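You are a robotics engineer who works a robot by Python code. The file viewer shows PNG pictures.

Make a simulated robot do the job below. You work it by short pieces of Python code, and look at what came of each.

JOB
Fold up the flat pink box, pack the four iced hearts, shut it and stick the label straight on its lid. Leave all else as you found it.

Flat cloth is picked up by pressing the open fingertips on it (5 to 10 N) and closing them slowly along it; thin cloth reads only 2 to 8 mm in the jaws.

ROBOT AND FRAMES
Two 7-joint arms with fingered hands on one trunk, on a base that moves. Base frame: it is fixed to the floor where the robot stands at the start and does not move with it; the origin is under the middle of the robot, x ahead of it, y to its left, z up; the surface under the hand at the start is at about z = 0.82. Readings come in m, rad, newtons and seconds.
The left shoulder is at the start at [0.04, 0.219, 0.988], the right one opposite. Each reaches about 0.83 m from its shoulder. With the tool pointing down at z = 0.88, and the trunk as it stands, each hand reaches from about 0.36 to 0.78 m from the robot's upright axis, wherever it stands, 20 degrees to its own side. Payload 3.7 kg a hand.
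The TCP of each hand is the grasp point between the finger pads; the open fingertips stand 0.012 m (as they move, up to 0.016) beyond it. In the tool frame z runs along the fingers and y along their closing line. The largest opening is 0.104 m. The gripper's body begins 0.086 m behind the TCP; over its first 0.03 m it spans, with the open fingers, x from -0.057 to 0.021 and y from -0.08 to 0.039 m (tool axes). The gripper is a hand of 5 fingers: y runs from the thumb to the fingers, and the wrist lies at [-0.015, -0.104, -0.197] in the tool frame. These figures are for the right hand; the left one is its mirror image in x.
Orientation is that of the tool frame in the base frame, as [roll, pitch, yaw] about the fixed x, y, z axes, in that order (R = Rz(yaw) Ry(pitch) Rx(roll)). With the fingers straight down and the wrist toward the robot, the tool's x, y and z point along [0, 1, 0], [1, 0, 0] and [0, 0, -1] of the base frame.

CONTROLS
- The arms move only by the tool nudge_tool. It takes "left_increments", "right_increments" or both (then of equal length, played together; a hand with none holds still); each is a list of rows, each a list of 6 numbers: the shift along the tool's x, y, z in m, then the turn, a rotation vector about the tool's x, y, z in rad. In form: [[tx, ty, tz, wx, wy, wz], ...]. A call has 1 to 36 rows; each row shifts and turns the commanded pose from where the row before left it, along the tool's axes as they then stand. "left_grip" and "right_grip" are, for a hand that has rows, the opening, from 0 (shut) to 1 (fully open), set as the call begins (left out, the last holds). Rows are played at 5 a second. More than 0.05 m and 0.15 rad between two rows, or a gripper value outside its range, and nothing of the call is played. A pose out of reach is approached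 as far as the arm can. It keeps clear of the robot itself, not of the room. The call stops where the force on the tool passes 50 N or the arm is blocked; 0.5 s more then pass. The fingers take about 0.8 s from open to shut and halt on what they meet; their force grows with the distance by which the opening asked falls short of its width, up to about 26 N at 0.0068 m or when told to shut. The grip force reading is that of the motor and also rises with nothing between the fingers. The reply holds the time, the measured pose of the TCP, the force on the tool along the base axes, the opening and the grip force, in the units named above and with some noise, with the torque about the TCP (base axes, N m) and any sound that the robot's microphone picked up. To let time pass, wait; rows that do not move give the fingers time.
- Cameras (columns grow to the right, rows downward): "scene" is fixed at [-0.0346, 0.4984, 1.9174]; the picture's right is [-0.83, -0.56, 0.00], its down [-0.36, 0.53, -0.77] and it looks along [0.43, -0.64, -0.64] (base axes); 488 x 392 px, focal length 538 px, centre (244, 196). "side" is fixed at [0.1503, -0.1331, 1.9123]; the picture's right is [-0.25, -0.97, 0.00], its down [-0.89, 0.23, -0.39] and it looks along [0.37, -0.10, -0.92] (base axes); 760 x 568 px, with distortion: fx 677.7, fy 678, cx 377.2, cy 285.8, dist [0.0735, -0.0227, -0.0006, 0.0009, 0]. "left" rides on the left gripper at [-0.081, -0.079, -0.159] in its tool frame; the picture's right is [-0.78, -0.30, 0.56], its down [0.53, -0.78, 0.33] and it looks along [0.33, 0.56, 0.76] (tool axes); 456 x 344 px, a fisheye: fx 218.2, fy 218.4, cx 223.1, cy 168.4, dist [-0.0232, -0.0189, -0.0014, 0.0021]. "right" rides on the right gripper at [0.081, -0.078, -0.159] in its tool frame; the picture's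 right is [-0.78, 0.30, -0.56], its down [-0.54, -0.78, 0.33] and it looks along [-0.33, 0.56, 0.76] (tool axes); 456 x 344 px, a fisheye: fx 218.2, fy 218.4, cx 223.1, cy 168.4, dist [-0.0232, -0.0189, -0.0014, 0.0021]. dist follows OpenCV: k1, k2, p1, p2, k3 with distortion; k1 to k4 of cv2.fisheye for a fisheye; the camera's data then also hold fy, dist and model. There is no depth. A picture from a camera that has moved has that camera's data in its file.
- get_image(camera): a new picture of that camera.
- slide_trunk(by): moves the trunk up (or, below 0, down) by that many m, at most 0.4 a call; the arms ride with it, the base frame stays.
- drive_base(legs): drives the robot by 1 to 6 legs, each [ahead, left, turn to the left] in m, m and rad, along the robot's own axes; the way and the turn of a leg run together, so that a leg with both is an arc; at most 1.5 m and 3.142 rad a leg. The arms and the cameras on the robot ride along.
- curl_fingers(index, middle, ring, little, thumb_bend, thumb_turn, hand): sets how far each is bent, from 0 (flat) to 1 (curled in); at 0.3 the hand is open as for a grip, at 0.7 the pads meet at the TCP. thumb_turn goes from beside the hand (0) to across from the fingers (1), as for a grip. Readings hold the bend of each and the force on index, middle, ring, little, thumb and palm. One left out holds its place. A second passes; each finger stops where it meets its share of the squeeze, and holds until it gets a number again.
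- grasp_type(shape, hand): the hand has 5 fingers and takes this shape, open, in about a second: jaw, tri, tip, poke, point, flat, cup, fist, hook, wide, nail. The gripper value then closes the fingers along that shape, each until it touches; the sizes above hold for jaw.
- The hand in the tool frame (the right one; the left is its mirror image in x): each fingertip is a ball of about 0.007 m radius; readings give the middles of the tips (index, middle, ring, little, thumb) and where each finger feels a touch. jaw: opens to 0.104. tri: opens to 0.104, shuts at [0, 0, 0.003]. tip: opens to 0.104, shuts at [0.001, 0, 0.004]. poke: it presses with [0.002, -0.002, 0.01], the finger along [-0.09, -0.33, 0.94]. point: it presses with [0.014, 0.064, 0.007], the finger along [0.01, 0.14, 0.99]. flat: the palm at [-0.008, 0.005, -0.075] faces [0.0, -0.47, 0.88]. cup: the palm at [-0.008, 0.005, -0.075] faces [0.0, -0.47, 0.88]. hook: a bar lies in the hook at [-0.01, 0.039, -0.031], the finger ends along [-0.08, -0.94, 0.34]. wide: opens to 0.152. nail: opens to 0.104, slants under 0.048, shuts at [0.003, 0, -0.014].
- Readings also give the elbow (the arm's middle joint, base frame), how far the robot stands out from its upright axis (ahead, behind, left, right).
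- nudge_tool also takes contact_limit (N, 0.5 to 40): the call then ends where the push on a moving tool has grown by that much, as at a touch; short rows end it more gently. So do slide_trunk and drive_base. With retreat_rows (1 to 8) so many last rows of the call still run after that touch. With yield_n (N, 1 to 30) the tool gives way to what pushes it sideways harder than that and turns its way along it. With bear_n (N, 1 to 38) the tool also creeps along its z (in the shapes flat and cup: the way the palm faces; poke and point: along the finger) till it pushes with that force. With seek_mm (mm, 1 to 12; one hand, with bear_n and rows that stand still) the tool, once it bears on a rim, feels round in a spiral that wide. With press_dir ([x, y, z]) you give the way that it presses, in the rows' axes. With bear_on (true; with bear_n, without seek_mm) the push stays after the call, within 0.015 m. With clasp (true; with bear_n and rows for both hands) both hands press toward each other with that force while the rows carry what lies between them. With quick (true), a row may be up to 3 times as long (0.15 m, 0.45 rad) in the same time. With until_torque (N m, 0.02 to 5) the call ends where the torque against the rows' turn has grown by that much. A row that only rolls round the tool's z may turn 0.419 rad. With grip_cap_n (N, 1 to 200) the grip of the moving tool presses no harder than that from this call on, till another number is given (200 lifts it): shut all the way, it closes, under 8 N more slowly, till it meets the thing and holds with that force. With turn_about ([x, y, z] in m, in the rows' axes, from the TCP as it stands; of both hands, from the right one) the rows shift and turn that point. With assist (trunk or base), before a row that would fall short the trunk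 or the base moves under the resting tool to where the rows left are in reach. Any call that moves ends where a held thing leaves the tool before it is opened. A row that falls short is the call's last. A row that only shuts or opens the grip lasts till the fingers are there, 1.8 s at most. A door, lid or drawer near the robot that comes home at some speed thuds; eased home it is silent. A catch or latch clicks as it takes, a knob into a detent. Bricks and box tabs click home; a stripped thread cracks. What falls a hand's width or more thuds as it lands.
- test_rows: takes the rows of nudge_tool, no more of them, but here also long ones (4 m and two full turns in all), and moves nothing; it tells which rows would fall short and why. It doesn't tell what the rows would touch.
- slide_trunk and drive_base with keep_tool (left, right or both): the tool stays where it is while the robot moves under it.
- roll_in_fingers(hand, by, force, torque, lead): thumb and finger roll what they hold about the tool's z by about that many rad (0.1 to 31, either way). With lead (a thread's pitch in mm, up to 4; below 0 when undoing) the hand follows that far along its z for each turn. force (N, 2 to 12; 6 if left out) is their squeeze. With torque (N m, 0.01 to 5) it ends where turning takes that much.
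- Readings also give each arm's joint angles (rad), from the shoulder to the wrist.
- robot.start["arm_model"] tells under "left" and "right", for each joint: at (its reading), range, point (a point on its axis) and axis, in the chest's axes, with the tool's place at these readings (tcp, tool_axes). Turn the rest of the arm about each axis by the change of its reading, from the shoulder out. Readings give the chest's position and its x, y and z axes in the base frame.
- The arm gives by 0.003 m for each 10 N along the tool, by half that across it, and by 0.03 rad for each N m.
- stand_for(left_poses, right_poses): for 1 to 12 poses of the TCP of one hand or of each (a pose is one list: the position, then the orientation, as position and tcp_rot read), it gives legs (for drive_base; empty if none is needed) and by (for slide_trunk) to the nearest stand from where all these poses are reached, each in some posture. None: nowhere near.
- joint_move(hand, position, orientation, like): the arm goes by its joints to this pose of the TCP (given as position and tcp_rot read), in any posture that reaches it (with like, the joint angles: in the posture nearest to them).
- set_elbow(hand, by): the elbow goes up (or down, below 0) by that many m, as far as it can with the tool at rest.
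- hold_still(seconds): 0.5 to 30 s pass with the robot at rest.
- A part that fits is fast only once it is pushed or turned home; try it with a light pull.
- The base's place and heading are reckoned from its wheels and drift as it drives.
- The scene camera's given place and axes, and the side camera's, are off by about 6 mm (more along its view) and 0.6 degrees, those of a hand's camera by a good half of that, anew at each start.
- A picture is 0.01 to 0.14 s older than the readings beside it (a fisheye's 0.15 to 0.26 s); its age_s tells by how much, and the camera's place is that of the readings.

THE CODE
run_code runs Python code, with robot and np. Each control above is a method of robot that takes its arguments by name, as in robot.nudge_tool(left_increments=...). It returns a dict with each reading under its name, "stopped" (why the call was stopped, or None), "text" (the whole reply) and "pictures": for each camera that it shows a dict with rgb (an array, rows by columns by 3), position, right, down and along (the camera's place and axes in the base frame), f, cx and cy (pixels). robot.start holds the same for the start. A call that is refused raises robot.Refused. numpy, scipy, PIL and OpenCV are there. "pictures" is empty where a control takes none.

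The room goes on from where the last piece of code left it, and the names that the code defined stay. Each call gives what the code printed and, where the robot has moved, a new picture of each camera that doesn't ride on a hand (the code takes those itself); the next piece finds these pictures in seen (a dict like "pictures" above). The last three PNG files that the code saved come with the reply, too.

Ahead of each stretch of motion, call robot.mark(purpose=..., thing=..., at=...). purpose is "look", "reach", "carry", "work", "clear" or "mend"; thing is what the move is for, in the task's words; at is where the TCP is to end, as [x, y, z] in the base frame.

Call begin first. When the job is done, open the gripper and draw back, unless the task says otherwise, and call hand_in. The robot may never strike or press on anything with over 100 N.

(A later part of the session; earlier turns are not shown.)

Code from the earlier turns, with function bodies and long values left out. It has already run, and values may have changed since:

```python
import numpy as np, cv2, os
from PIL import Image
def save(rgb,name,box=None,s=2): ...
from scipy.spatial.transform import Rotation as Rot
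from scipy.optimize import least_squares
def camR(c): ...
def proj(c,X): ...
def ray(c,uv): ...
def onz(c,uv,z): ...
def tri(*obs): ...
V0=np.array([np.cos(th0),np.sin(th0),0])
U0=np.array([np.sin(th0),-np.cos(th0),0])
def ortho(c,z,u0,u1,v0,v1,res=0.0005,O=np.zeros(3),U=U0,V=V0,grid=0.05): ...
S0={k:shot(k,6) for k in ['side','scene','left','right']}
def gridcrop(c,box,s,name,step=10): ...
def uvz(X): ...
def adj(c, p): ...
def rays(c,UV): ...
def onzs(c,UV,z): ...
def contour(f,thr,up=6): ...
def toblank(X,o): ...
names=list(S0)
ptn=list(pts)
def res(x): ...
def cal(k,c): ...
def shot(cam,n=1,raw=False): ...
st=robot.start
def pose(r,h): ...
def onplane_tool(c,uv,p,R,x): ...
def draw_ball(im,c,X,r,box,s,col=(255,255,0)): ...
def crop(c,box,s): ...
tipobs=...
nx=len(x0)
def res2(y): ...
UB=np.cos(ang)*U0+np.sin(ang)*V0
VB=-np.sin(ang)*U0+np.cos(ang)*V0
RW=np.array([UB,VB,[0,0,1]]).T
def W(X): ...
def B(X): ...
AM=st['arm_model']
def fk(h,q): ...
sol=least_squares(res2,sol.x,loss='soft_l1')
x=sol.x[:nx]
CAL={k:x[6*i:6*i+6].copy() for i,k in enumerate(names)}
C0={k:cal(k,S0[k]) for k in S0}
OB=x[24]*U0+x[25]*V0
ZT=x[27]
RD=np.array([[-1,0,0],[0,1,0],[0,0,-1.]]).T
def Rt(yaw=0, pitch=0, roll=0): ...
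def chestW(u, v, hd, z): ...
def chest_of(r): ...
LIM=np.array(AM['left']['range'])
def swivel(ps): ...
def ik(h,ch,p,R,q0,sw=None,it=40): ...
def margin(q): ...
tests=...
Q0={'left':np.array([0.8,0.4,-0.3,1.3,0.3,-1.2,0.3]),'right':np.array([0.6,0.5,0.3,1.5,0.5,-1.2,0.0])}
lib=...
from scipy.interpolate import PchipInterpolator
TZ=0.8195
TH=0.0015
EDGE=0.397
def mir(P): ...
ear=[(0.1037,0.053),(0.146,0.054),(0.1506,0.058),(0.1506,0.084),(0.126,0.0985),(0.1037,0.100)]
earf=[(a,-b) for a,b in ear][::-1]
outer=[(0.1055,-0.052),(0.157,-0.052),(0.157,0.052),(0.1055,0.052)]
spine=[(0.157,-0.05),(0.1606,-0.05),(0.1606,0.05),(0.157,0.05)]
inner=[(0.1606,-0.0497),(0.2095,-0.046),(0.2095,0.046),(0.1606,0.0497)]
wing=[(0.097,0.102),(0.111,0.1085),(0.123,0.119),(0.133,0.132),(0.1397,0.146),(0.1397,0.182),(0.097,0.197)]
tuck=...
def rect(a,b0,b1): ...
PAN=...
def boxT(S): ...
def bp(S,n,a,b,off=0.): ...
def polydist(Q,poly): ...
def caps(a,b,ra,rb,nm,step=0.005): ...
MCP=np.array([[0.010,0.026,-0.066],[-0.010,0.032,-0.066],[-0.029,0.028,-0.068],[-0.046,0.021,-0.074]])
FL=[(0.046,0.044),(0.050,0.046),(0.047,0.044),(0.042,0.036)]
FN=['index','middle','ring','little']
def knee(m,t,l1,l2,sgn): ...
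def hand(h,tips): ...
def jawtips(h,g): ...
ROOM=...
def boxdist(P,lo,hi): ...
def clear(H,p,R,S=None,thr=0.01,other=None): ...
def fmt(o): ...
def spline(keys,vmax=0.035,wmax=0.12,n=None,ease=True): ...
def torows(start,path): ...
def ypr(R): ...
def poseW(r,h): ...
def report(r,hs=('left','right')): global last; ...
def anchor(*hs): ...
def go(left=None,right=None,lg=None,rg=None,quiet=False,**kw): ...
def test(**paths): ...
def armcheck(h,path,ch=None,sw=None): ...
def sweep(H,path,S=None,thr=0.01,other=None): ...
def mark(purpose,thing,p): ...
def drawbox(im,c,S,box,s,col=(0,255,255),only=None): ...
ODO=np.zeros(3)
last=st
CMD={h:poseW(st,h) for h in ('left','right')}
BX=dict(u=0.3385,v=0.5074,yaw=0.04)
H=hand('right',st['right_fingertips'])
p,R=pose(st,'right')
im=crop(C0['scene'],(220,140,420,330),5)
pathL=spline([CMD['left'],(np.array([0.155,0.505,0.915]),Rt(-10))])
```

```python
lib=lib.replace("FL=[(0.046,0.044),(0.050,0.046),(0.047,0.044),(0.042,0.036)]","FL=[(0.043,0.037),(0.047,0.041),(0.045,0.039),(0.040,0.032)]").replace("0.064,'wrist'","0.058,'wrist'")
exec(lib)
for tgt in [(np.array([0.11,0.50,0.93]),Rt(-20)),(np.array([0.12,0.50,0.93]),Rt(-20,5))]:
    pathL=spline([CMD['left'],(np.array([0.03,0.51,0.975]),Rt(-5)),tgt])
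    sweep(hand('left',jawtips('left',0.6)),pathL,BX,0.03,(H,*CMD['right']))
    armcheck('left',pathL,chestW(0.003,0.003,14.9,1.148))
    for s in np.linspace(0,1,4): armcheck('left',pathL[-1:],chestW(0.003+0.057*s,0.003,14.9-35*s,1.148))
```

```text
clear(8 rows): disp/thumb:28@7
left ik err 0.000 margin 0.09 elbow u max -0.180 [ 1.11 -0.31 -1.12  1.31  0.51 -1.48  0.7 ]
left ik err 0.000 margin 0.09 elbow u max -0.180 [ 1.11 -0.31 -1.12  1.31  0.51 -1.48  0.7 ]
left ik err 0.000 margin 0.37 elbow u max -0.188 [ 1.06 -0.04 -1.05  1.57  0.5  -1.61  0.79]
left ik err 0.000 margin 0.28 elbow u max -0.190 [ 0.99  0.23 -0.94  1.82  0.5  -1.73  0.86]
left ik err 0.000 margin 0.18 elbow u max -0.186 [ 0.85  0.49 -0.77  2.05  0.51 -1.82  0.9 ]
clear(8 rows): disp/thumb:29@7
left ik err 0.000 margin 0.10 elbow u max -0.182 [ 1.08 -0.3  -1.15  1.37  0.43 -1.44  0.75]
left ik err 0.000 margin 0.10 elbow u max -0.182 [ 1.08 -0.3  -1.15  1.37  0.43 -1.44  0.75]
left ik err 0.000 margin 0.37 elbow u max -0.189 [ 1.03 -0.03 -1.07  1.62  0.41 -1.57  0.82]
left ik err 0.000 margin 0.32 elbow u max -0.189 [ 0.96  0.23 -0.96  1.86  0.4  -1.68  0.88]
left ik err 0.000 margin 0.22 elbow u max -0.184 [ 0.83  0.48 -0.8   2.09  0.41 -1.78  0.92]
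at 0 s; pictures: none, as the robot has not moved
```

```python
mark('reach','flat pink box',[0.153,0.507,0.832])
r=robot.slide_trunk(by=0.16,keep_tool='both'); report(r); anchor('left','right')
pathL=spline([CMD['left'],(np.array([0.03,0.51,0.975]),Rt(-5)),(np.array([0.12,0.50,0.93]),Rt(-18,4))],vmax=0.04)
r=go(left=pathL,lg=0.6)
print(r['text'])
```

```text
t=3.1 stopped=None
  left p [-0.063   0.5457  1.0406] ypr [14.9 -0.  -0.2] dcmd [ 0.1  0.1 -0.1] F [1.  0.2 0.5] w 0.1036 ff [0.1, 0.0, 0.1, 0.1, 0.0, 0.0] elb [-0.245  0.291  1.076] m0.12 sw46
  right p [0.38   0.4808 0.9618] ypr [14.9 -0.1 -0.1] dcmd [-0.5 -0.1 -0.3] F [-0.3  0.1  0.4] w 0.1036 ff [0.1, 0.0, 0.0, 0.0, 0.0, 0.1] elb [0.45  0.165 0.964] m0.30 sw39
t=5.1 stopped=None
  left p [0.119  0.5026 0.9298] ypr [-18.1   4.2   0.2] dcmd [-1.   2.6 -0.2] F [ 0.7  1.2 -0.4] w 0.0624 ff [0.0, 0.0, 0.1, 0.0, 0.1, 0.0] elb [-0.214  0.298  1.113] m0.18 sw83
  right p [0.38   0.4813 0.9622] ypr [14.9 -0.1 -0.1] dcmd [-0.   0.5  0.4] F [ 0.2 -0.3  0. ] w 0.1036 ff [0.1, 0.0, 0.1, 0.0, 0.0, 0.0] elb [0.447 0.167 0.962] m0.30 sw39
  > left joints allow a turn about the tool's z of: [1.396, -0.524]
time_s: 5.1
left_position: [0.455, -0.2444, 0.9298]
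left_tcp_rot: [3.069, 0.003, 0.994]
left_contact_force: [1.0, -1.0, -0.4]
left_moment: [-0.02, 0.02, -0.01]
left_gripper_width: 0.0624
left_grasp_force: 0.1
left_shape: jaw
left_bend: [0.46, 0.46, 0.46, 0.45, 0.46, 0.99]
left_finger forces: [0.0, 0.0, 0.1, 0.0, 0.1, 0.0]
left_fingertips: [[-0.0064, 0.0376, 0.0046], [0.0104, 0.0379, 0.0042], [0.0263, 0.039, -0.0001], [0.0435, 0.0404, -0.012], [-0.0002, -0.0383, 0.0026]]
left_joint angles: [1.452, -0.223, -1.532, 1.356, 0.82, -1.232, 1.098]
left_elbow: [0.3432, 0.1304, 1.1131]
right_position: [0.3672, -0.4911, 0.9622]
right_tcp_rot: [-3.139, -0.002, 1.571]
right_contact_force: [-0.3, -0.1, 0.0]
right_moment: [0.02, 0.0, -0.02]
right_gripper_width: 0.1036
right_grasp_force: 0.1
right_shape: jaw
right_bend: [0.3, 0.3, 0.3, 0.3, 0.3, 0.97]
right_finger forces: [0.1, 0.0, 0.1, 0.0, 0.0, 0.0]
right_fingertips: [[0.0057, 0.058, 0.0032], [-0.0107, 0.0584, 0.0042], [-0.0281, 0.0594, 0.0005], [-0.0434, 0.0565, -0.0188], [-0.0002, -0.059, 0.0017]]
right_joint angles: [-0.049, 0.911, 0.723, 2.018, 1.089, -1.705, -0.026]
right_elbow: [0.0464, -0.4751, 0.9618]
left joints allow a turn about the tool's z of: [1.396, -0.524]
trunk travel left (down, up): [-0.385, 0.086]
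robot x, y, heading: [0.0025, -0.0022, -0.001]
stands out: [0.525, 0.354, 0.28, 0.561]
chest position: [0.0013, -0.004, 1.1471]
chest axes: [[1.0, 0.0, -0.0013], [0.0, 1.0, 0.0028], [0.0013, -0.0028, 1.0]]
at 5 s; pictures: scene, side
```

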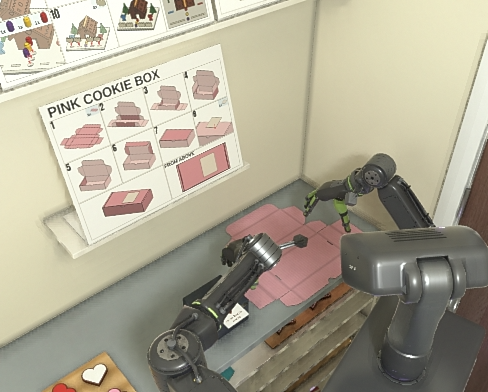

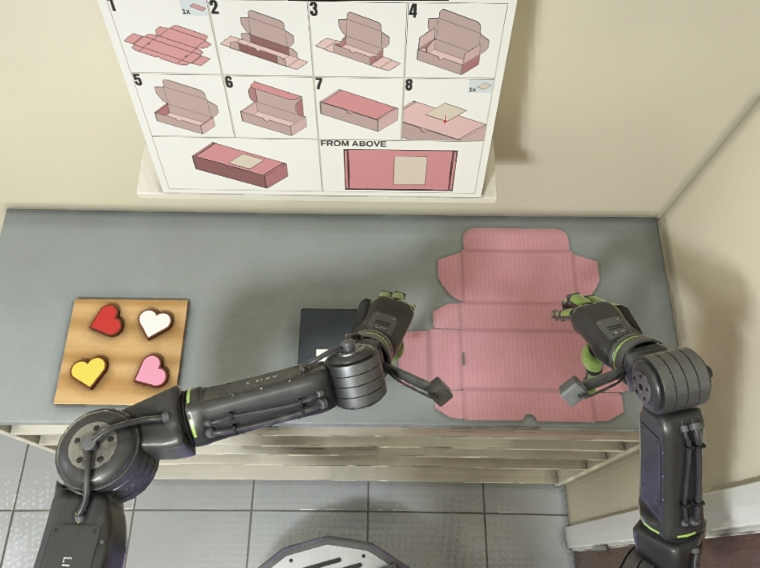

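```python
pre={k:shot(k,3) for k in ['left','right','side']}; pre_r=last
r=robot.drive_base(legs=[[0.0,-0.057,-0.61]],keep_tool='both'); report(r); anchor('left','right')
print(r['robot x, y, heading'],chest_of(r),r['stands out'])
post={k:shot(k,3) for k in ['left','right','side']}
ims=[]
for k in ['left','right']:
    im=crop(post[k],(0,0,456,344),2.2); drawbox(im,post[k],BX,(0,0),2.2); Image.fromarray(im).save(k[0]+'.png')
```

```text
t=10.8 stopped=None
  left p [0.1092 0.5027 0.931 ] ypr [-17.3   4.    0.3] dcmd [-10.8   2.7   1. ] F [-0.5  0.4  0.3] w 0.0627 ff [0.0, 0.1, 0.0, 0.0, 0.1, 0.0] elb [-0.237  0.41   1.109] m0.45 sw85
  right p [0.3699 0.4856 0.9624] ypr [15.8 -0.3 -0. ] dcmd [-10.1   4.8   0.6] F [ 0.3 -0.5 -0.3] w 0.1036 ff [0.0, 0.1, 0.1, 0.0, 0.0, 0.0] elb [0.475 0.158 0.988] m0.41 sw38
[-0.016, -0.0532, -0.596] (array([0.0558, 0.0012, 1.1473]), array([[ 0.3244, -0.946 ,  0.0008],
       [ 0.946 ,  0.3244,  0.0025],
       [-0.0026, -0.0001,  1.    ]])) [0.645, 0.353, 0.472, 0.418]
at 11 s; pictures: scene, side, l.png, r.png
```

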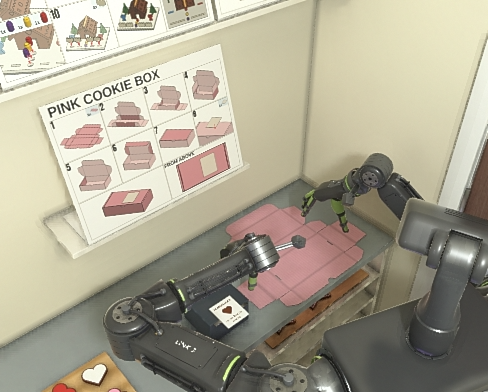

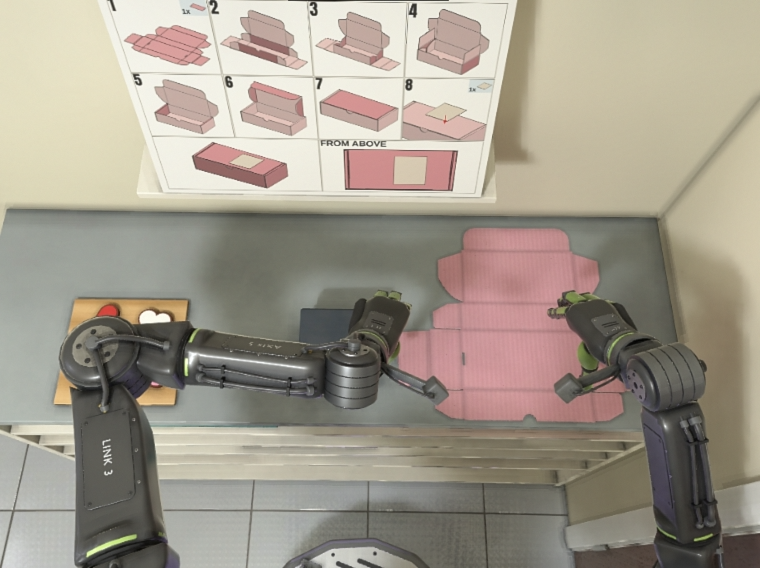

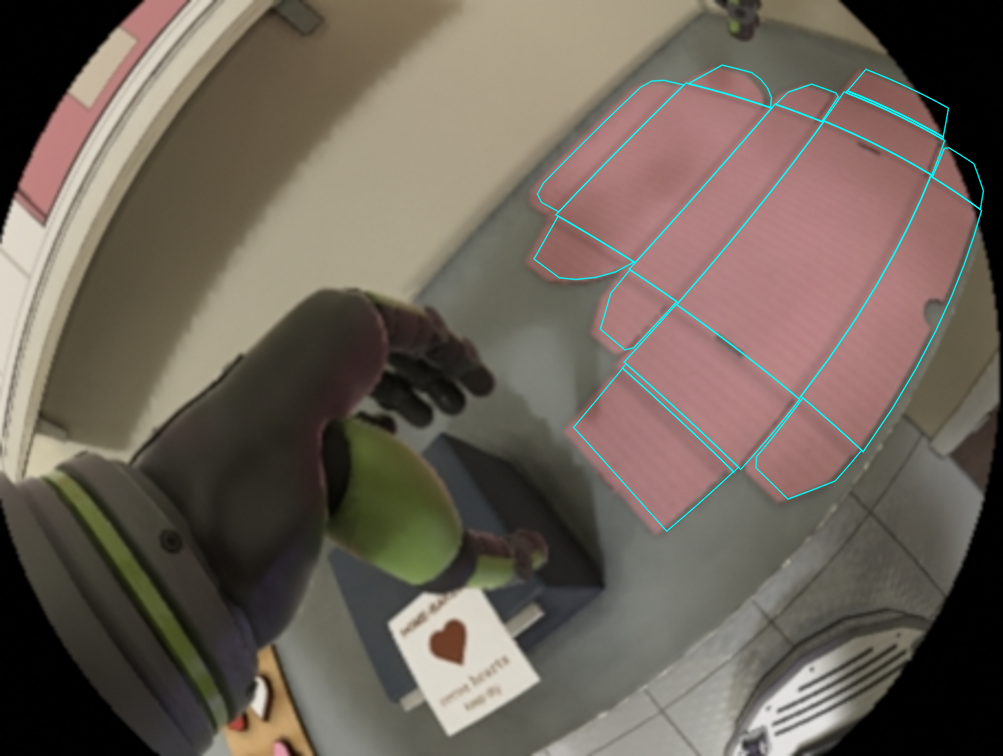

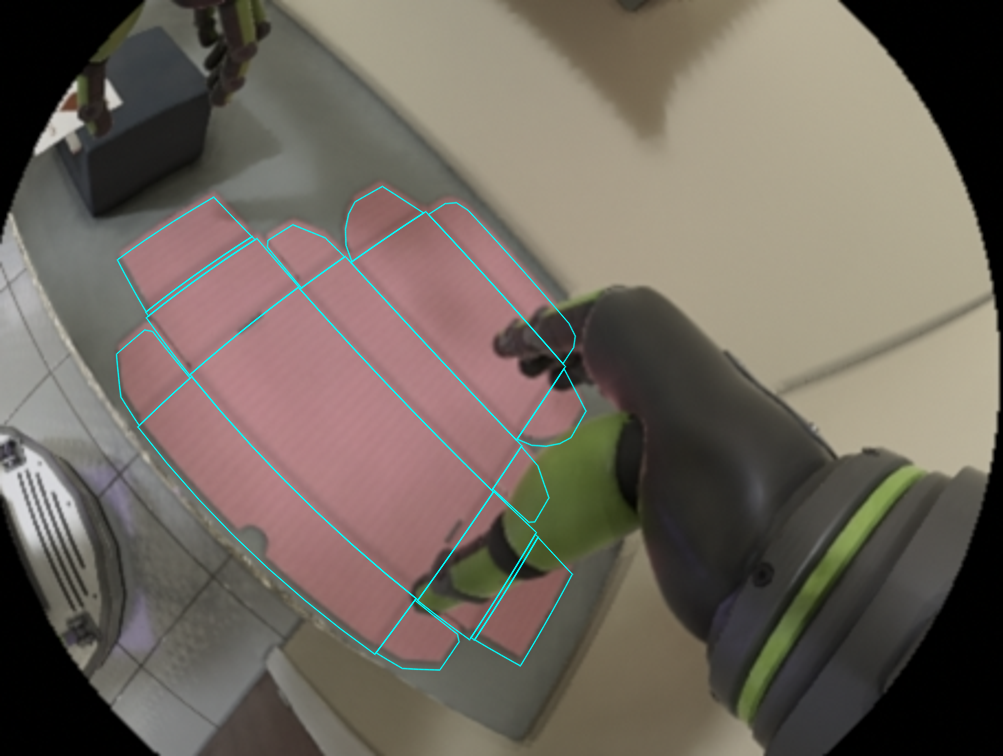

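```python
from scipy.spatial import cKDTree
def pinkpts(c,thr=0.5):
    im=c['rgb'].astype(np.float32); f=im[...,0]-im[...,1]; g=im[...,2]-im[...,1]
    m=((f>22)&(g>-12)).astype(np.uint8)
    loc=cv2.dilate(cv2.GaussianBlur(f*m,(0,0),0.7),np.ones((7,7)))
    ff=np.where(loc>22,f/np.maximum(loc,22),0)
    try: UV=contour(ff,thr-0.04)
    except Exception: return np.zeros((0,2))
    i=np.clip(UV.astype(int),0,[im.shape[1]-1,im.shape[0]-1]); near=cv2.dilate(m,np.ones((5,5)))
    dark=cv2.erode(im[...,1],np.ones((5,5)))<55; grn=cv2.dilate(im[...,1]-im[...,2],np.ones((5,5)))>35
    ok=(near[i[:,1],i[:,0]]>0)&~dark[i[:,1],i[:,0]]&~grn[i[:,1],i[:,0]]
    return UV[ok]
def edgepts(S,only=None,step=0.004):
    A=[];Bq=[]
    for n,(R,t) in boxT(S).items():
        if only and n not in only: continue
        P=np.array(PAN[n][3])
        for i in range(len(P)):
            a,b=P[i],P[(i+1)%len(P)]; k=max(2,int(np.linalg.norm(b-a)/step)+1); Q=np.linspace(a,b,k); X=np.c_[Q,np.zeros(k)]@R.T+t
            A.append(X[:-1]); Bq.append(X[1:])
    return np.vstack(A),np.vstack(Bq)
def assoc(c,UV,S,gate,only=None):
    A,Bq=edgepts(S,only); a=proj(c,B(A)); b=proj(c,B(Bq)); d,j=cKDTree((a+b)/2).query(UV); ok=d<gate
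    return UV[ok],j[ok]
def edgeres(c,UV,j,S,only=None,E=None):
    A,Bq=E or edgepts(S,only); a=proj(c,B(A[j])); b=proj(c,B(Bq[j])); d=b-a; d/=np.linalg.norm(d,axis=1)[:,None]+1e-9
    return (UV-a)[:,0]*d[:,1]-(UV-a)[:,1]*d[:,0]
def odocam(c,o):
    c=dict(c); Rz=Rot.from_euler('z',o[2]).as_matrix()
    c['position']=Rz@c['position']+B([o[0],o[1],0])
    for k in('right','down','along'): c[k]=Rz@c[k]
    return c
PP={(w,k):pinkpts(d[k]) for w,d in (('pre',pre),('post',post),('0',C0)) for k in('left','right')}
D={'pre':pre,'post':post,'0':C0}
def fitodo(w,ks):
    o=np.zeros(3)
    for gate in (6,4,3):
        As={k:assoc(odocam(D[w][k],o),PP[w,k],BX,gate) for k in ks}; E=edgepts(BX)
        s=least_squares(lambda o:np.concatenate([edgeres(odocam(D[w][k],o),*As[k],BX,E=E) for k in ks]),o,loss='cauchy',f_scale=0.4,x_scale=0.001); o=s.x
    X=np.array([0.3,0.5,0]); sh=Rot.from_euler('z',o[2]).apply(X)+[o[0],o[1],0]-X
    print(w,ks,o,'shift at box',sh*1000,'rms',np.median(abs(s.fun)),len(s.fun)); return o
for w in ('0','pre','post'):
    for ks in (['left'],['right'],['left','right']): o=fitodo(w,ks)
```

```text
0 ['left'] [-0.0004  0.0009 -0.0005] shift at box [-0.1153  0.6957  0.    ] rms 0.1499169078511079 257
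0 ['right'] [ 0.0011 -0.0008  0.0021] shift at box [ 0.0828 -0.1353  0.    ] rms 0.16614311938810422 626
0 ['left', 'right'] [ 0.0005 -0.0003  0.001 ] shift at box [-0.0213 -0.0215  0.    ] rms 0.18787231526675663 882
pre ['left'] [ 0.0023 -0.0032  0.0035] shift at box [ 0.5057 -2.0991  0.    ] rms 0.48056215423145254 612
pre ['right'] [ 0.0037 -0.0024  0.0047] shift at box [ 1.403  -0.9715  0.    ] rms 0.25275217151430507 592
pre ['left', 'right'] [ 0.0032 -0.003   0.0046] shift at box [ 0.87   -1.6149  0.    ] rms 0.4949688243382844 1209
post ['left'] [ 0.0034 -0.0019 -0.0051] shift at box [ 5.9645 -3.4136  0.    ] rms 0.3522051855815399 592
post ['right'] [ 0.0015 -0.0031 -0.0047] shift at box [ 3.878  -4.4725  0.    ] rms 0.14977235478158593 590
post ['left', 'right'] [ 0.0009 -0.0022 -0.0067] shift at box [ 4.2246 -4.1745  0.    ] rms 0.3785111714007665 1193
at 11 s; pictures: none, as the robot has not moved
```

```python
def uncal(c):
    c=dict(c); 
    if 'raw' in c: c.update(c['raw'])
    return c
RAW={('0',k):S0[k] for k in('left','right')}; RAW.update({(w,k):uncal(D[w][k]) for w in('pre','post') for k in('left','right')})
def cams_of(y):
    cl={'left':y[:6],'right':y[6:12]}; od={'0':np.zeros(3),'pre':y[12:15],'post':y[15:18]}
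    return {(w,k):odocam(adj(RAW[w,k],cl[k]),od[w]) for (w,k) in RAW}
y=np.concatenate([CAL['left'],CAL['right'],[0.002,-0.002,0.003],[0.001,-0.002,-0.006]]); E=edgepts(BX)
for gate in (4,3):
    Cs=cams_of(y); As={k:assoc(Cs[k],PP[k],BX,gate) for k in Cs}
    def rf(y):
        Cs=cams_of(y); r=[edgeres(Cs[k],*As[k],BX,E=E)/0.4/5 for k in Cs]
        r+=[y[[0,1,2,6,7,8]]/0.005,y[[3,4,5,9,10,11]]/0.003,y[12:15]/[0.002,0.002,0.003]]
        for k,h,i,uv in tipobs[:8]:
            p,R=pose(st,h); r.append((proj(Cs['0',k],p+R@(np.array(st[h+'_fingertips'][i])+[0,-0.002*(i==4),0]))-uv)/0.8)
        return np.concatenate(r)
    s=least_squares(rf,y,loss='cauchy',f_scale=np.float64(0.5),x_scale=0.001); y=s.x
print(y[:12].reshape(2,6),y[12:]); Cs=cams_of(y)
for k in Cs: print(k,np.median(abs(edgeres(Cs[k],*As[k],BX,E=E))))
print(rf(y)[-16:])
CAL['left']=y[:6].copy(); CAL['right']=y[6:12].copy(); OD=y[15:18].copy()
lib2=r'''
def poseW(r,h):
    p,R=pose(r,h); Rz=Rot.from_euler('z',OD[2]).as_matrix(); return Rz@W(p)+[OD[0],OD[1],0],Rz@RW.T@R
def chest_of(r):
    Rz=Rot.from_euler('z',OD[2]).as_matrix(); return Rz@W(r['chest position'])+[OD[0],OD[1],0],Rz@RW.T@np.array(r['chest axes']).T
def shot(cam,n=1):
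    ims=[]; ps=[]
    for i in range(n):
        r=robot.get_image(camera=cam); c=dict(r['pictures'][cam]); ims.append(np.asarray(c['rgb']).astype(float)); ps.append([c[k] for k in('position','right','down','along')])
    c['rgb']=np.mean(ims,0).round().astype(np.uint8); c['position'],c['right'],c['down'],c['along']=np.mean(ps,0)
    c['raw']={k:c[k] for k in('position','right','down','along')}
    c=adj(c,CAL[cam])
    return odocam(c,OD) if cam in('left','right') else c
def snap(n=2): return {k:shot(k,n) for k in('left','right','side','scene')}
def show(C,S=None,name='a.png',sb=(360,230,680,500),cb=(220,170,400,330),only=None):
    ims=[]
    for k,box in (('left',(0,0,456,344)),('right',(0,0,456,344)),('side',sb),('scene',cb)):
        s=760/(box[2]-box[0]); im=crop(C[k],box,s)
        if S is not None: drawbox(im,C[k],S,box,s,only=only)
        ims.append(im[:,:759])
    h=max(ims[2].shape[0],ims[3].shape[0]); pad=lambda a:np.pad(a,((0,h-a.shape[0]),(0,0),(0,0)))
    Image.fromarray(np.vstack([np.hstack(ims[:2]),np.hstack([pad(ims[2]),pad(ims[3])])])).save(name)
def view(c,S=None,name='b.png',box=(0,0,456,344),s=2.8,only=None):
    im=crop(c,box,s)
    if S is not None: drawbox(im,c,S,box,s,only=only)
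    Image.fromarray(im).save(name)
def fitbox(C,S,keys,cams=('left','right','side','scene'),gates=(6,4,2.5),only=None,verbose=True):
    S=dict(S); pp={k:pinkpts(C[k]) for k in cams}; sc=np.array([0.001 if k in'uvz' else 1. for k in keys]); x0=np.array([S.get(k,TZ+TH/2 if k=='z' else 0) for k in keys],float); x=x0.copy()
    for g in gates:
        S.update(zip(keys,x)); As={k:assoc(C[k],pp[k],S,g*(1 if k in('left','right') else 0.6),only) for k in cams if len(pp[k])}
        def f(x):
            S2=dict(S); S2.update(zip(keys,x)); E=edgepts(S2,only)
            return np.concatenate([edgeres(C[k],*As[k],S2,E=E) for k in As]+[(x-x0)/sc*0.03])
        s=least_squares(f,x,loss='cauchy',f_scale=0.6,x_scale=sc); x=s.x
    S.update({k:round(float(v),4 if k in'uvz' else 1) for k,v in zip(keys,x)})
    if verbose: print(S,'med',np.median(abs(s.fun)).round(2),{k:(len(As[k][0]),len(pp[k])) for k in As})
    return S
'''
exec(lib2); anchor('left','right'); print(CMD['left'][0],CMD['right'][0],chest_of(last))
C=snap(); S=fitbox(C,BX,['u','v','yaw','z']); show(C,S)
Image.fromarray(np.vstack([ortho(C[k],TZ,0.05,0.62,0.37,0.43,0.0005,np.zeros(3),UB,VB,0.01) for k in('left','right','side','scene')])).save('b.png')
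```

```text
[[ 0.0001 -0.0035  0.0067  0.0035 -0.0012  0.0024]
 [ 0.0003  0.0037 -0.0002  0.0039 -0.0005 -0.0012]] [-0.0001 -0.0017  0.0001 -0.0007 -0.0007 -0.0101]
('0', 'left') 0.18472150427293788
('0', 'right') 0.14803644234375712
('pre', 'left') 0.4063530547662455
('pre', 'right') 0.46739225629166414
('post', 'left') 0.3585826778963037
('post', 'right') 0.315694759517151
[-2.5689  0.5049 -2.6599  0.2324 -3.1175  0.2367 -2.7103  1.5376  1.7682  0.334   0.3404  0.0516 -0.0011  0.0099  0.9235 -0.1886]
[0.1136 0.5008 0.931 ] [0.3741 0.4811 0.9624] (array([ 0.0551, -0.0001,  1.1473]), array([[ 0.334 , -0.9426,  0.0008],
       [ 0.9426,  0.334 ,  0.0025],
       [-0.0026, -0.0001,  1.    ]]))
{'u': 0.3387, 'v': 0.5075, 'yaw': 0.0, 'z': 0.8198} med 0.24 {'left': (596, 805), 'right': (587, 665), 'side': (606, 3420), 'scene': (322, 1564)}
at 11 s; pictures: a.png, b.png
```

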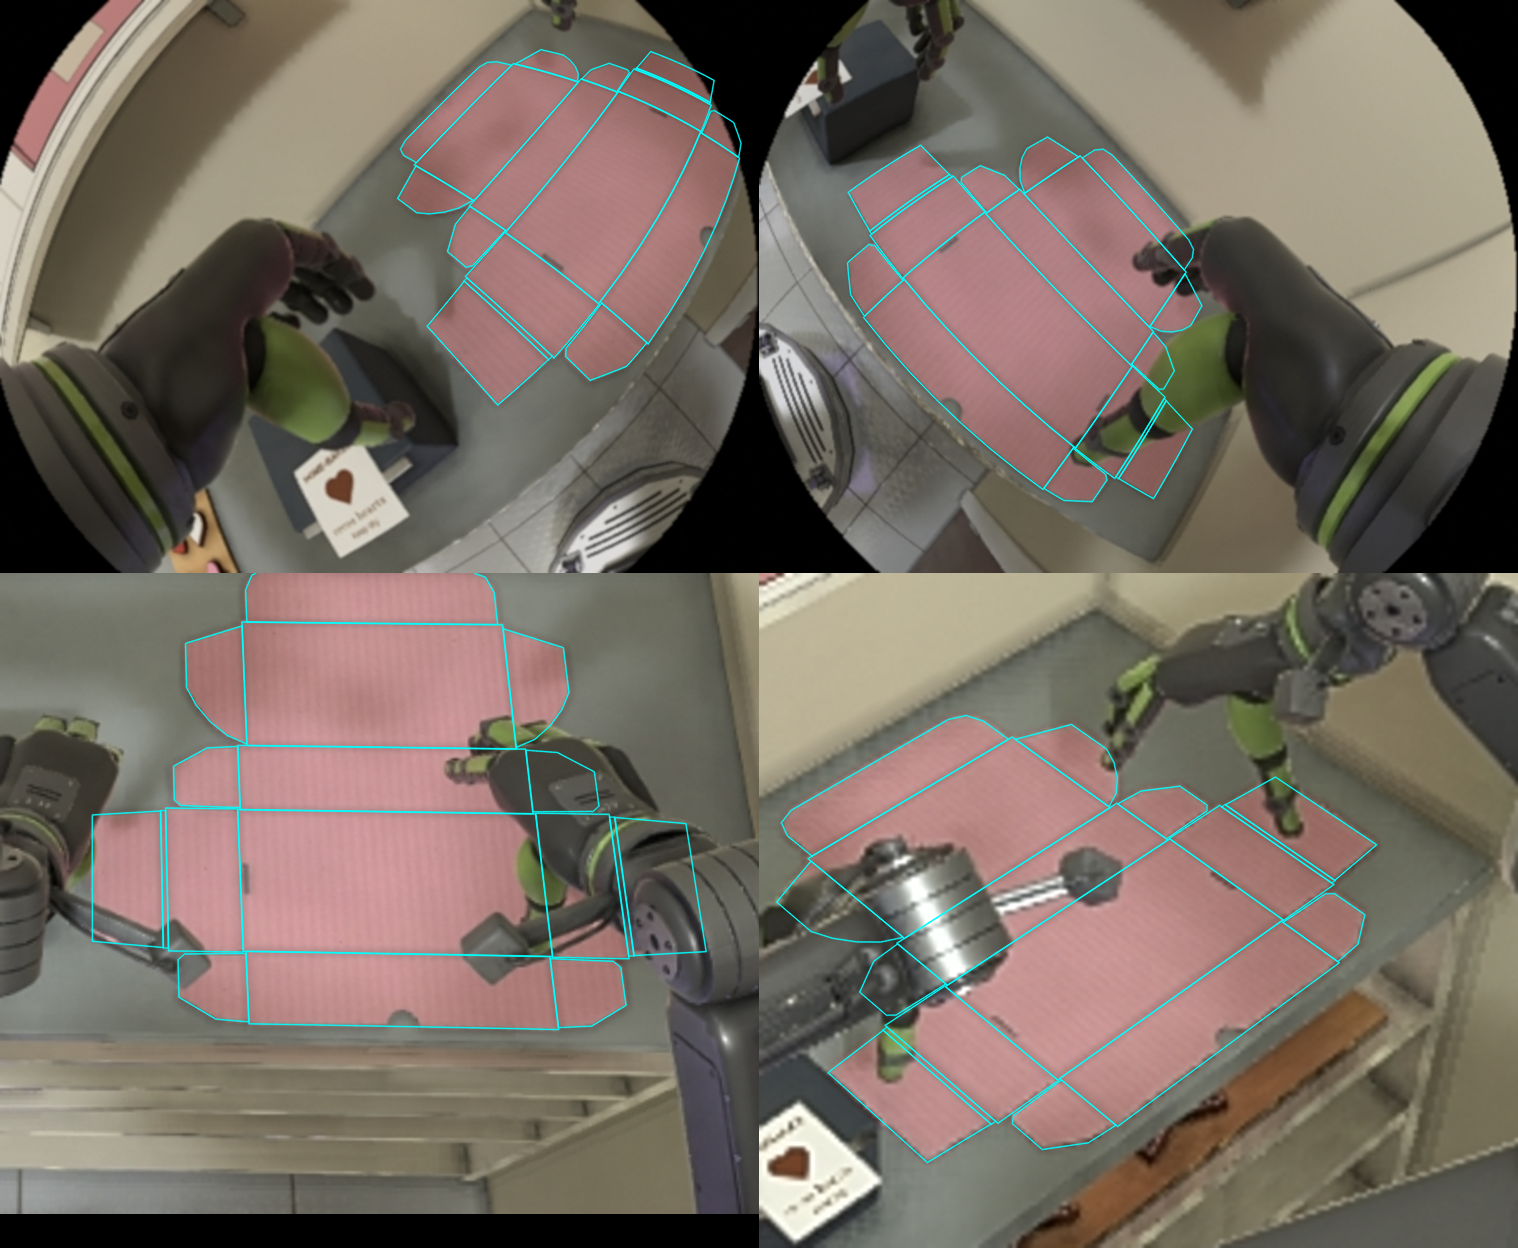

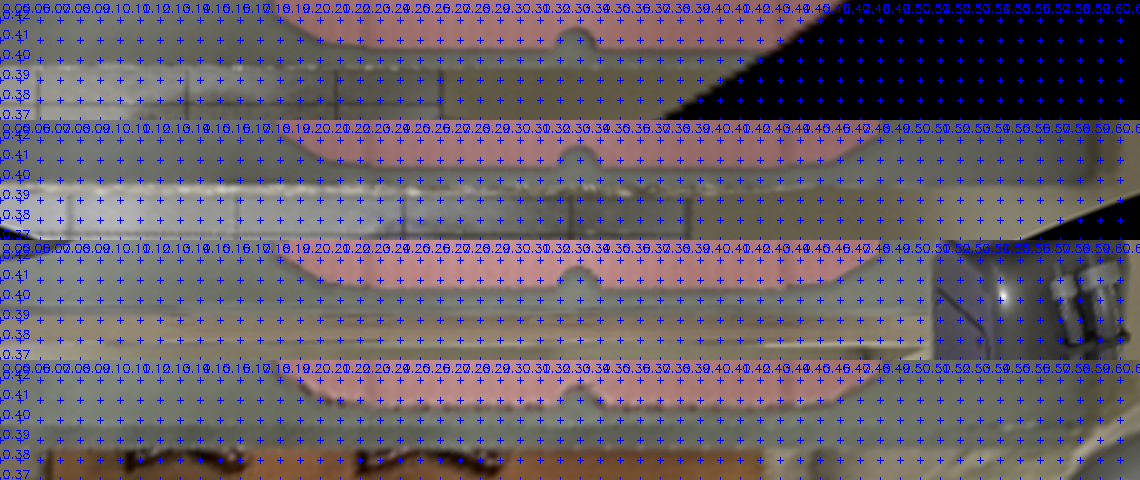

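```python
def flat_tips(h):
    t=np.array([[0.012,0.097,-0.027],[-0.010,0.106,-0.021],[-0.031,0.100,-0.026],[-0.052,0.085,-0.039],[0.042,0.02,-0.05]])
    if h=='left': t[:,0]*=-1
    return t
HL=hand('left',last['left_fingertips'])
holdL=(np.array([0.1525,0.5074,0.836]),Rt(-10,0.7))
pathL=spline([CMD['left'],(np.array([0.150,0.506,0.885]),Rt(-12,2)),holdL],vmax=0.025)
sweep(HL,pathL,BX,0.025); armcheck('left',pathL+[(holdL[0]+[0,-0.093,-0.005],Rt(-10,0.7)),(holdL[0]+[0,-0.093,0],Rt(-10,13))])
HR=hand('right',flat_tips('right'))
for yaw in (0,15,30):
    R=Rt(yaw); tip=np.array([0.385,0.305,0.80]); p=tip-R@flat_tips('right')[1]
    pathR=spline([CMD['right'],(p+[0,0.02,0.13],R),(p,R)]); print(yaw,p); sweep(HR,pathR,BX,0.03); armcheck('right',pathR); test(right=pathR)
```

```text
clear(6 rows): counter/index:5@5 counter/little:21@5 counter/middle:6@5 counter/ring:10@5 counter/thumb:6@5 disp/little:20@5 disp/little1:15@5 disp/palm:17@5 iL/index:4@5 iL/little:22@5 iL/middle:4@5 iL/ring:9@5 iL/thumb:5@5 oL/index:12@5 sL/index:9@5 sL/middle:24@5
left ik err 0.000 margin 0.22 elbow u max -0.143 [ 1.24  0.39 -1.78  2.12  0.32 -1.79  1.91]
0 [0.375 0.199 0.779]
clear(13 rows): 
right ik err 0.000 margin -0.12 elbow u max 0.496 [-0.45  0.45  0.11  2.45  0.52 -1.3  -0.04]
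test: right hand would fall short: row 7, 8, 9 (row 7: joint 4 at its end (1 is at the shoulder); short by 0.023 m and 0.017 rad; another posture of the arm reaches the last pose; with assist the robot looks for a place from which the rows are in reach)
right fingertips at the last pose, as now bent (base frame): [[0.158, -0.421, 0.777], [0.155, -0.438, 0.776], [0.151, -0.454, 0.78], [0.145, -0.468, 0.799], [0.043, -0.398, 0.778]]
15 [0.4028 0.2    0.779 ]
clear(13 rows): 
right ik err 0.000 margin 0.03 elbow u max 0.504 [-0.38  0.45  0.27  2.32  0.84 -1.38 -0.44]
test: every row is in reach
right fingertips at the last pose, as now bent (base frame): [[0.153, -0.434, 0.777], [0.154, -0.451, 0.776], [0.154, -0.468, 0.78], [0.152, -0.483, 0.799], [0.036, -0.441, 0.778]]
30 [0.4293 0.2082 0.779 ]
clear(13 rows): 
right ik err 0.000 margin 0.22 elbow u max 0.510 [-0.25  0.5   0.31  2.16  1.06 -1.5  -0.73]
test: every row is in reach
right fingertips at the last pose, as now bent (base frame): [[0.15, -0.446, 0.777], [0.156, -0.462, 0.776], [0.16, -0.479, 0.78], [0.162, -0.494, 0.799], [0.039, -0.483, 0.778]]
at 11 s; pictures: scene, side
```

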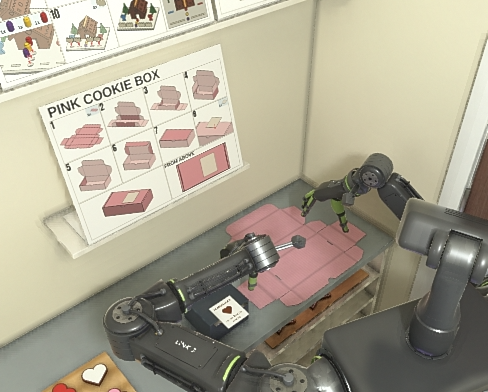

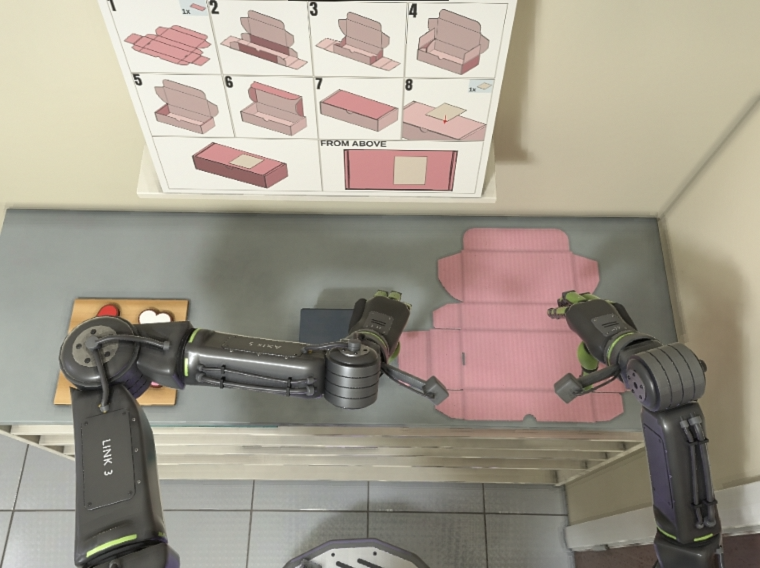

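```python
c=shot('scene',6); im=crop(c,(400,0,488,392),3)
for v in (0.3,0.2,0.1,0.0):
    for z in (0.8,0.9,1.0,1.1,1.2,1.3,1.4):
        uv=(proj(c,B([0.592,v,z]))-[400,0])*3; cv2.circle(im,tuple(uv.astype(int)),2,(0,0,255),-1); cv2.putText(im,'%.1f,%.1f'%(v,z),tuple(uv.astype(int)+[-50,-3]),0,0.35,(0,0,255),1)
Image.fromarray(np.hstack([im,crop(C0['scene'],(400,0,488,392),3),crop(c,(444,110,488,306),6)])).save('a.png')
view(shot('side',3),None,'b.png',(560,380,760,568),5)
```

```text
at 11 s; pictures: a.png, b.png
```

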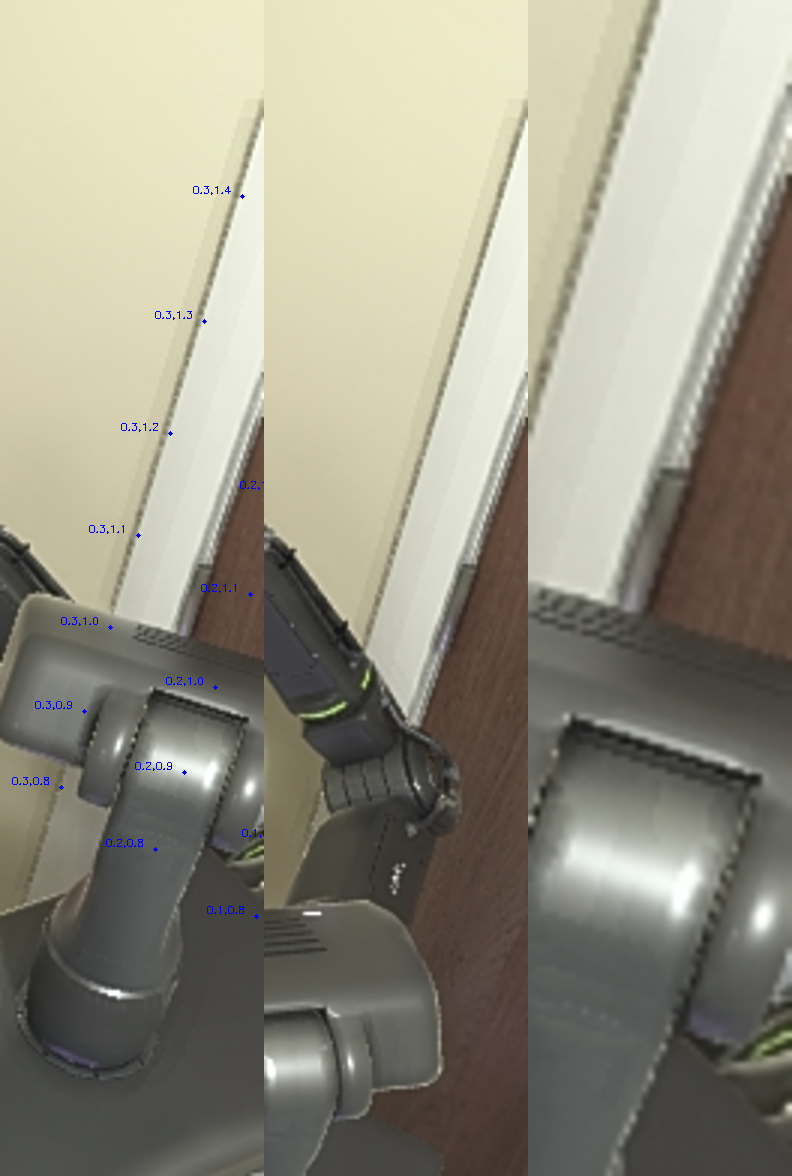

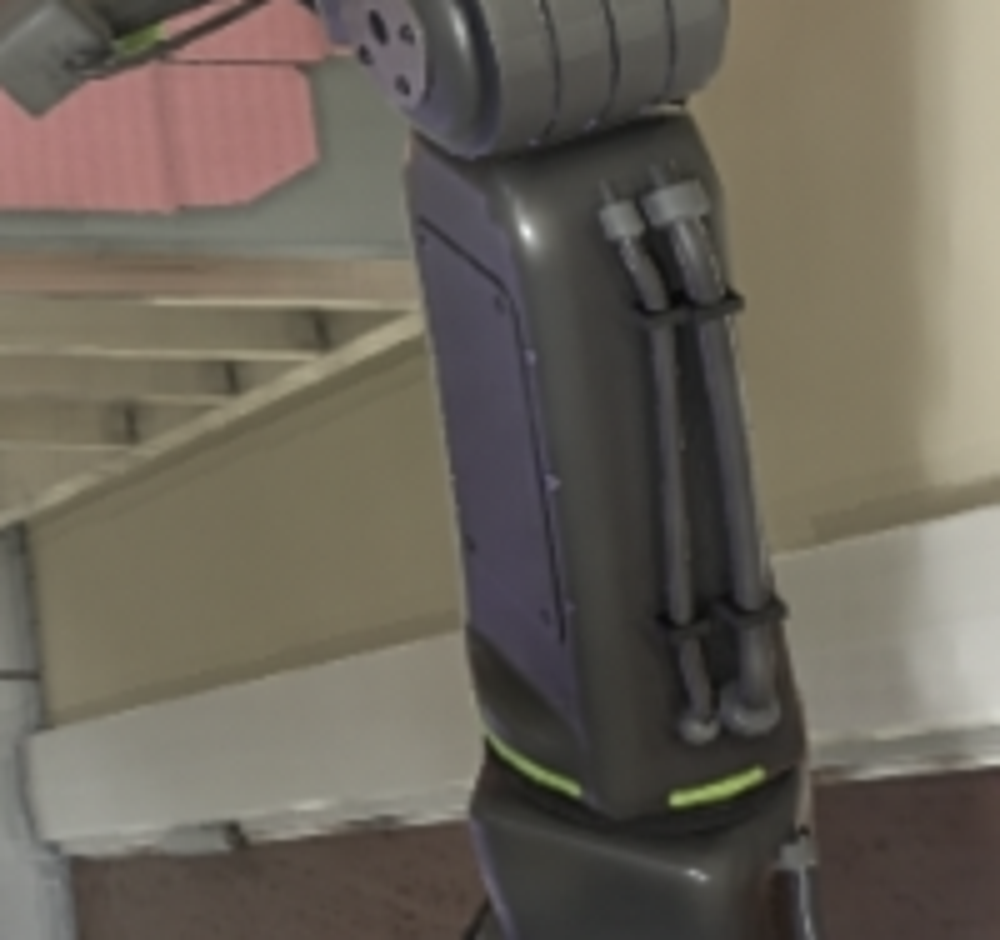

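```python
ROOM['frame']=([0.572,0.228,0],[0.6,0.31,2.1])
def mn(h,ch,q,path,sub=3,pr=False):
    q=np.array(q,float); out=[]
    for p,R in path:
        q,e,ps=ik(h,ch,p,R,q,None); out.append((round(swivel(fk(h,q)[2])),round(float(ps[3][0]),3),round(float(margin(q)),2)))
    return q,out
q=np.array([1.3,-0.1,-0.9,1.38,0.44,-1.87,0.97]); ch0=chestW(0.003,0.003,14.9,1.147)
s0=(np.array([-0.063,0.5457,1.0406]),Rt(14.9)); q,_,_=ik('left',ch0,*s0,q,46)
print(mn('left',ch0,q,spline([s0,(np.array([0.03,0.51,0.975]),Rt(-5)),(np.array([0.12,0.50,0.93]),Rt(-18,4))],vmax=0.01)))
R=Rt(25); tip=np.array([0.385,0.305,0.80]); p=tip-R@flat_tips('right')[1]
pathR=spline([CMD['right'],(p+[0,0.03,0.10],R),(p,R)],vmax=0.02)
print(mn('right',chest_of(last),last['right_joint angles'],pathR))
```

```text
(array([ 1.0722, -0.3229, -1.1322,  1.3448,  0.4047, -1.4723,  0.7609]), [(46, -0.243, 0.12), (46, -0.242, 0.13), (46, -0.241, 0.14), (46, -0.239, 0.15), (46, -0.238, 0.16), (46, -0.236, 0.18), (46, -0.234, 0.19), (46, -0.231, 0.21), (46, -0.229, 0.22), (46, -0.226, 0.23), (46, -0.223, 0.22), (46, -0.22, 0.21), (46, -0.216, 0.2), (46, -0.213, 0.19), (46, -0.209, 0.18), (46, -0.206, 0.17), (46, -0.202, 0.16), (46, -0.198, 0.15), (47, -0.194, 0.14), (47, -0.19, 0.12), (47, -0.186, 0.11), (47, -0.182, 0.1), (47, -0.177, 0.09), (47, -0.175, 0.08)])
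(array([-0.3849,  0.7656,  0.1812,  2.2167,  1.0838, -1.1879, -0.4786]), [(38, 0.479, 0.4), (39, 0.49, 0.38), (40, 0.499, 0.37), (41, 0.508, 0.37), (42, 0.515, 0.38), (44, 0.521, 0.39), (45, 0.525, 0.39), (47, 0.528, 0.35), (49, 0.529, 0.31), (50, 0.529, 0.28), (52, 0.527, 0.25), (53, 0.523, 0.23), (54, 0.518, 0.22), (55, 0.512, 0.21), (56, 0.505, 0.2), (56, 0.495, 0.2), (57, 0.485, 0.22), (57, 0.474, 0.24), (57, 0.464, 0.28), (58, 0.46, 0.3)])
at 11 s; pictures: none, as the robot has not moved
```

```python
mark('reach','flat pink box',[0.1525,0.5074,0.832])
r=robot.set_elbow(hand='right',by=-0.045); report(r,('right',))
r=robot.grasp_type(shape='flat',hand='right'); report(r,('right',)); print(r['right_fingertips'],r['right_bend'])
anchor('left','right')
RT=np.array(r['right_fingertips']); HR=hand('right',RT)
R=Rt(25); tip=np.array([0.385,0.305,0.80]); pF=tip-R@RT[1]
pathR=spline([CMD['right'],(pF+[-0.01,0.05,0.11],Rt(24))],vmax=0.04)
pathL=spline([CMD['left'],(np.array([0.150,0.506,0.885]),Rt(-12,2)),holdL],n=len(pathR))
sweep(HR,pathR,BX,0.03,(HL,*holdL)); print(mn('right',chest_of(last),last['right_joint angles'],pathR)); test(left=pathL,right=pathR)
```

```text
t=11.9 stopped=None
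  right p [0.3735 0.4801 0.9623] ypr [15.2 -0.3 -0.1] dcmd [-0.7 -1.  -0.1] F [ 0.   0.  -0.3] w 0.1037 ff [0.1, 0.1, 0.0, 0.0, 0.0, 0.0] elb [0.387 0.187 0.951] m0.18 sw11
t=12.8 stopped=None
  right p [0.3736 0.4816 0.9621] ypr [15.2 -0.3 -0. ] dcmd [-0.6  0.6 -0.3] F [-0.7 -0.2 -0.5] w 0.0001 ff [0.1, 0.0, 0.0, 0.0, 0.0, 0.0] elb [0.387 0.187 0.951] m0.18 sw11
[[0.0109, 0.0922, -0.02], [-0.0107, 0.1005, -0.0143], [-0.0324, 0.0919, -0.0178], [-0.0525, 0.0705, -0.0307], [0.0468, 0.0514, -0.0456]] [0.03, 0.04, 0.05, 0.06, 0.34, 0.17]
clear(7 rows): 
(array([ 0.212 ,  0.3212,  0.291 ,  2.2991,  0.9108, -2.0039, -0.4246]), [(11, 0.391, 0.16), (11, 0.397, 0.11), (11, 0.401, 0.07), (12, 0.403, 0.04), (12, 0.404, 0.02), (13, 0.402, 0.01), (14, 0.4, 0.0)])
test: every row is in reach
left fingertips at the last pose, as now bent (base frame): [[0.485, -0.295, 0.833], [0.492, -0.28, 0.833], [0.5, -0.266, 0.837], [0.504, -0.252, 0.848], [0.418, -0.258, 0.833]]
right fingertips at the last pose, as now bent (base frame): [[0.239, -0.434, 0.916], [0.251, -0.453, 0.911], [0.246, -0.476, 0.915], [0.229, -0.5, 0.928], [0.194, -0.405, 0.942]]
at 13 s; pictures: scene, side
```

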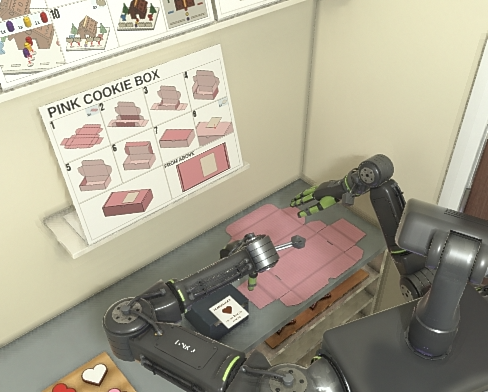

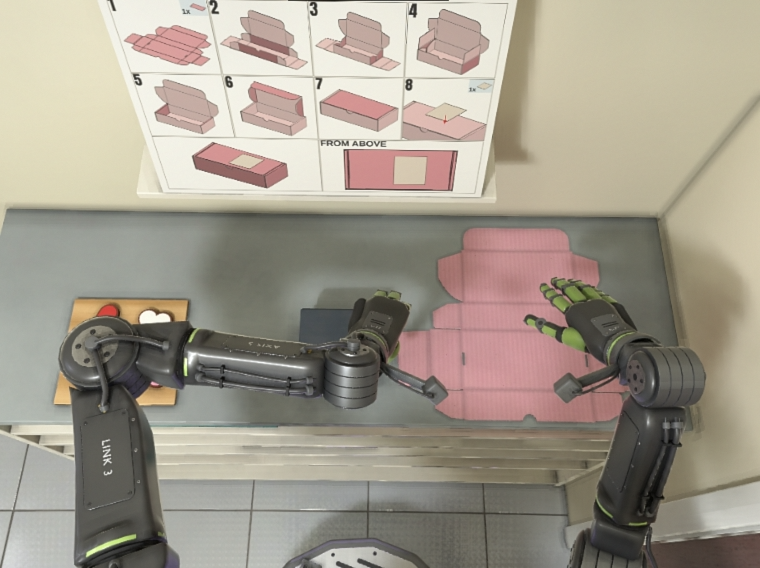

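```python
R=Rt(25); tip=np.array([0.385,0.293,0.806]); pF=tip-R@RT[1]
pathR=spline([CMD['right'],(pF+[-0.012,0.085,0.055],Rt(23)),(pF,R)],vmax=0.04)
pathL=spline([CMD['left'],(np.array([0.150,0.506,0.885]),Rt(-12,2)),holdL],n=len(pathR))
sweep(HR,pathR,BX,0.03,(HL,*holdL)); print(mn('right',chest_of(last),last['right_joint angles'],pathR))
r=go(left=pathL,right=pathR)
C=snap(); show(C,BX)
```

```text
clear(10 rows): 
(array([-0.2326,  0.3075,  0.4143,  2.2654,  0.9335, -1.6655, -0.7313]), [(11, 0.391, 0.17), (11, 0.395, 0.14), (12, 0.398, 0.13), (13, 0.398, 0.14), (14, 0.397, 0.15), (16, 0.393, 0.18), (18, 0.386, 0.21), (20, 0.375, 0.26), (24, 0.361, 0.25), (26, 0.353, 0.25)])
t=16.1 stopped=None
  left p [0.1538 0.5073 0.8381] ypr [-9.9  1.1 -0.1] dcmd [ 1.3 -0.1  2.1] F [-0.5 -1.   0.2] w 0.0627 ff [0.1, 0.0, 0.0, 0.1, 0.1, 0.0] elb [-0.175  0.407  1.061] m0.54 sw83
  right p [0.4193 0.1971 0.7933] ypr [25.   0.1 -0.1] dcmd [ 1.5 -0.3  1.6] F [-0.1 -0.3  0.4] w 0.0001 ff [0.0, 0.0, 0.1, 0.1, 0.1, 0.0] elb [ 0.404 -0.146  0.879] m0.24 sw39
  > left joints allow a turn about the tool's z of: [3.665, -1.92] | right joints allow a turn about the tool's z of: [1.396, -3.665]
at 16 s; pictures: scene, side, a.png
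```

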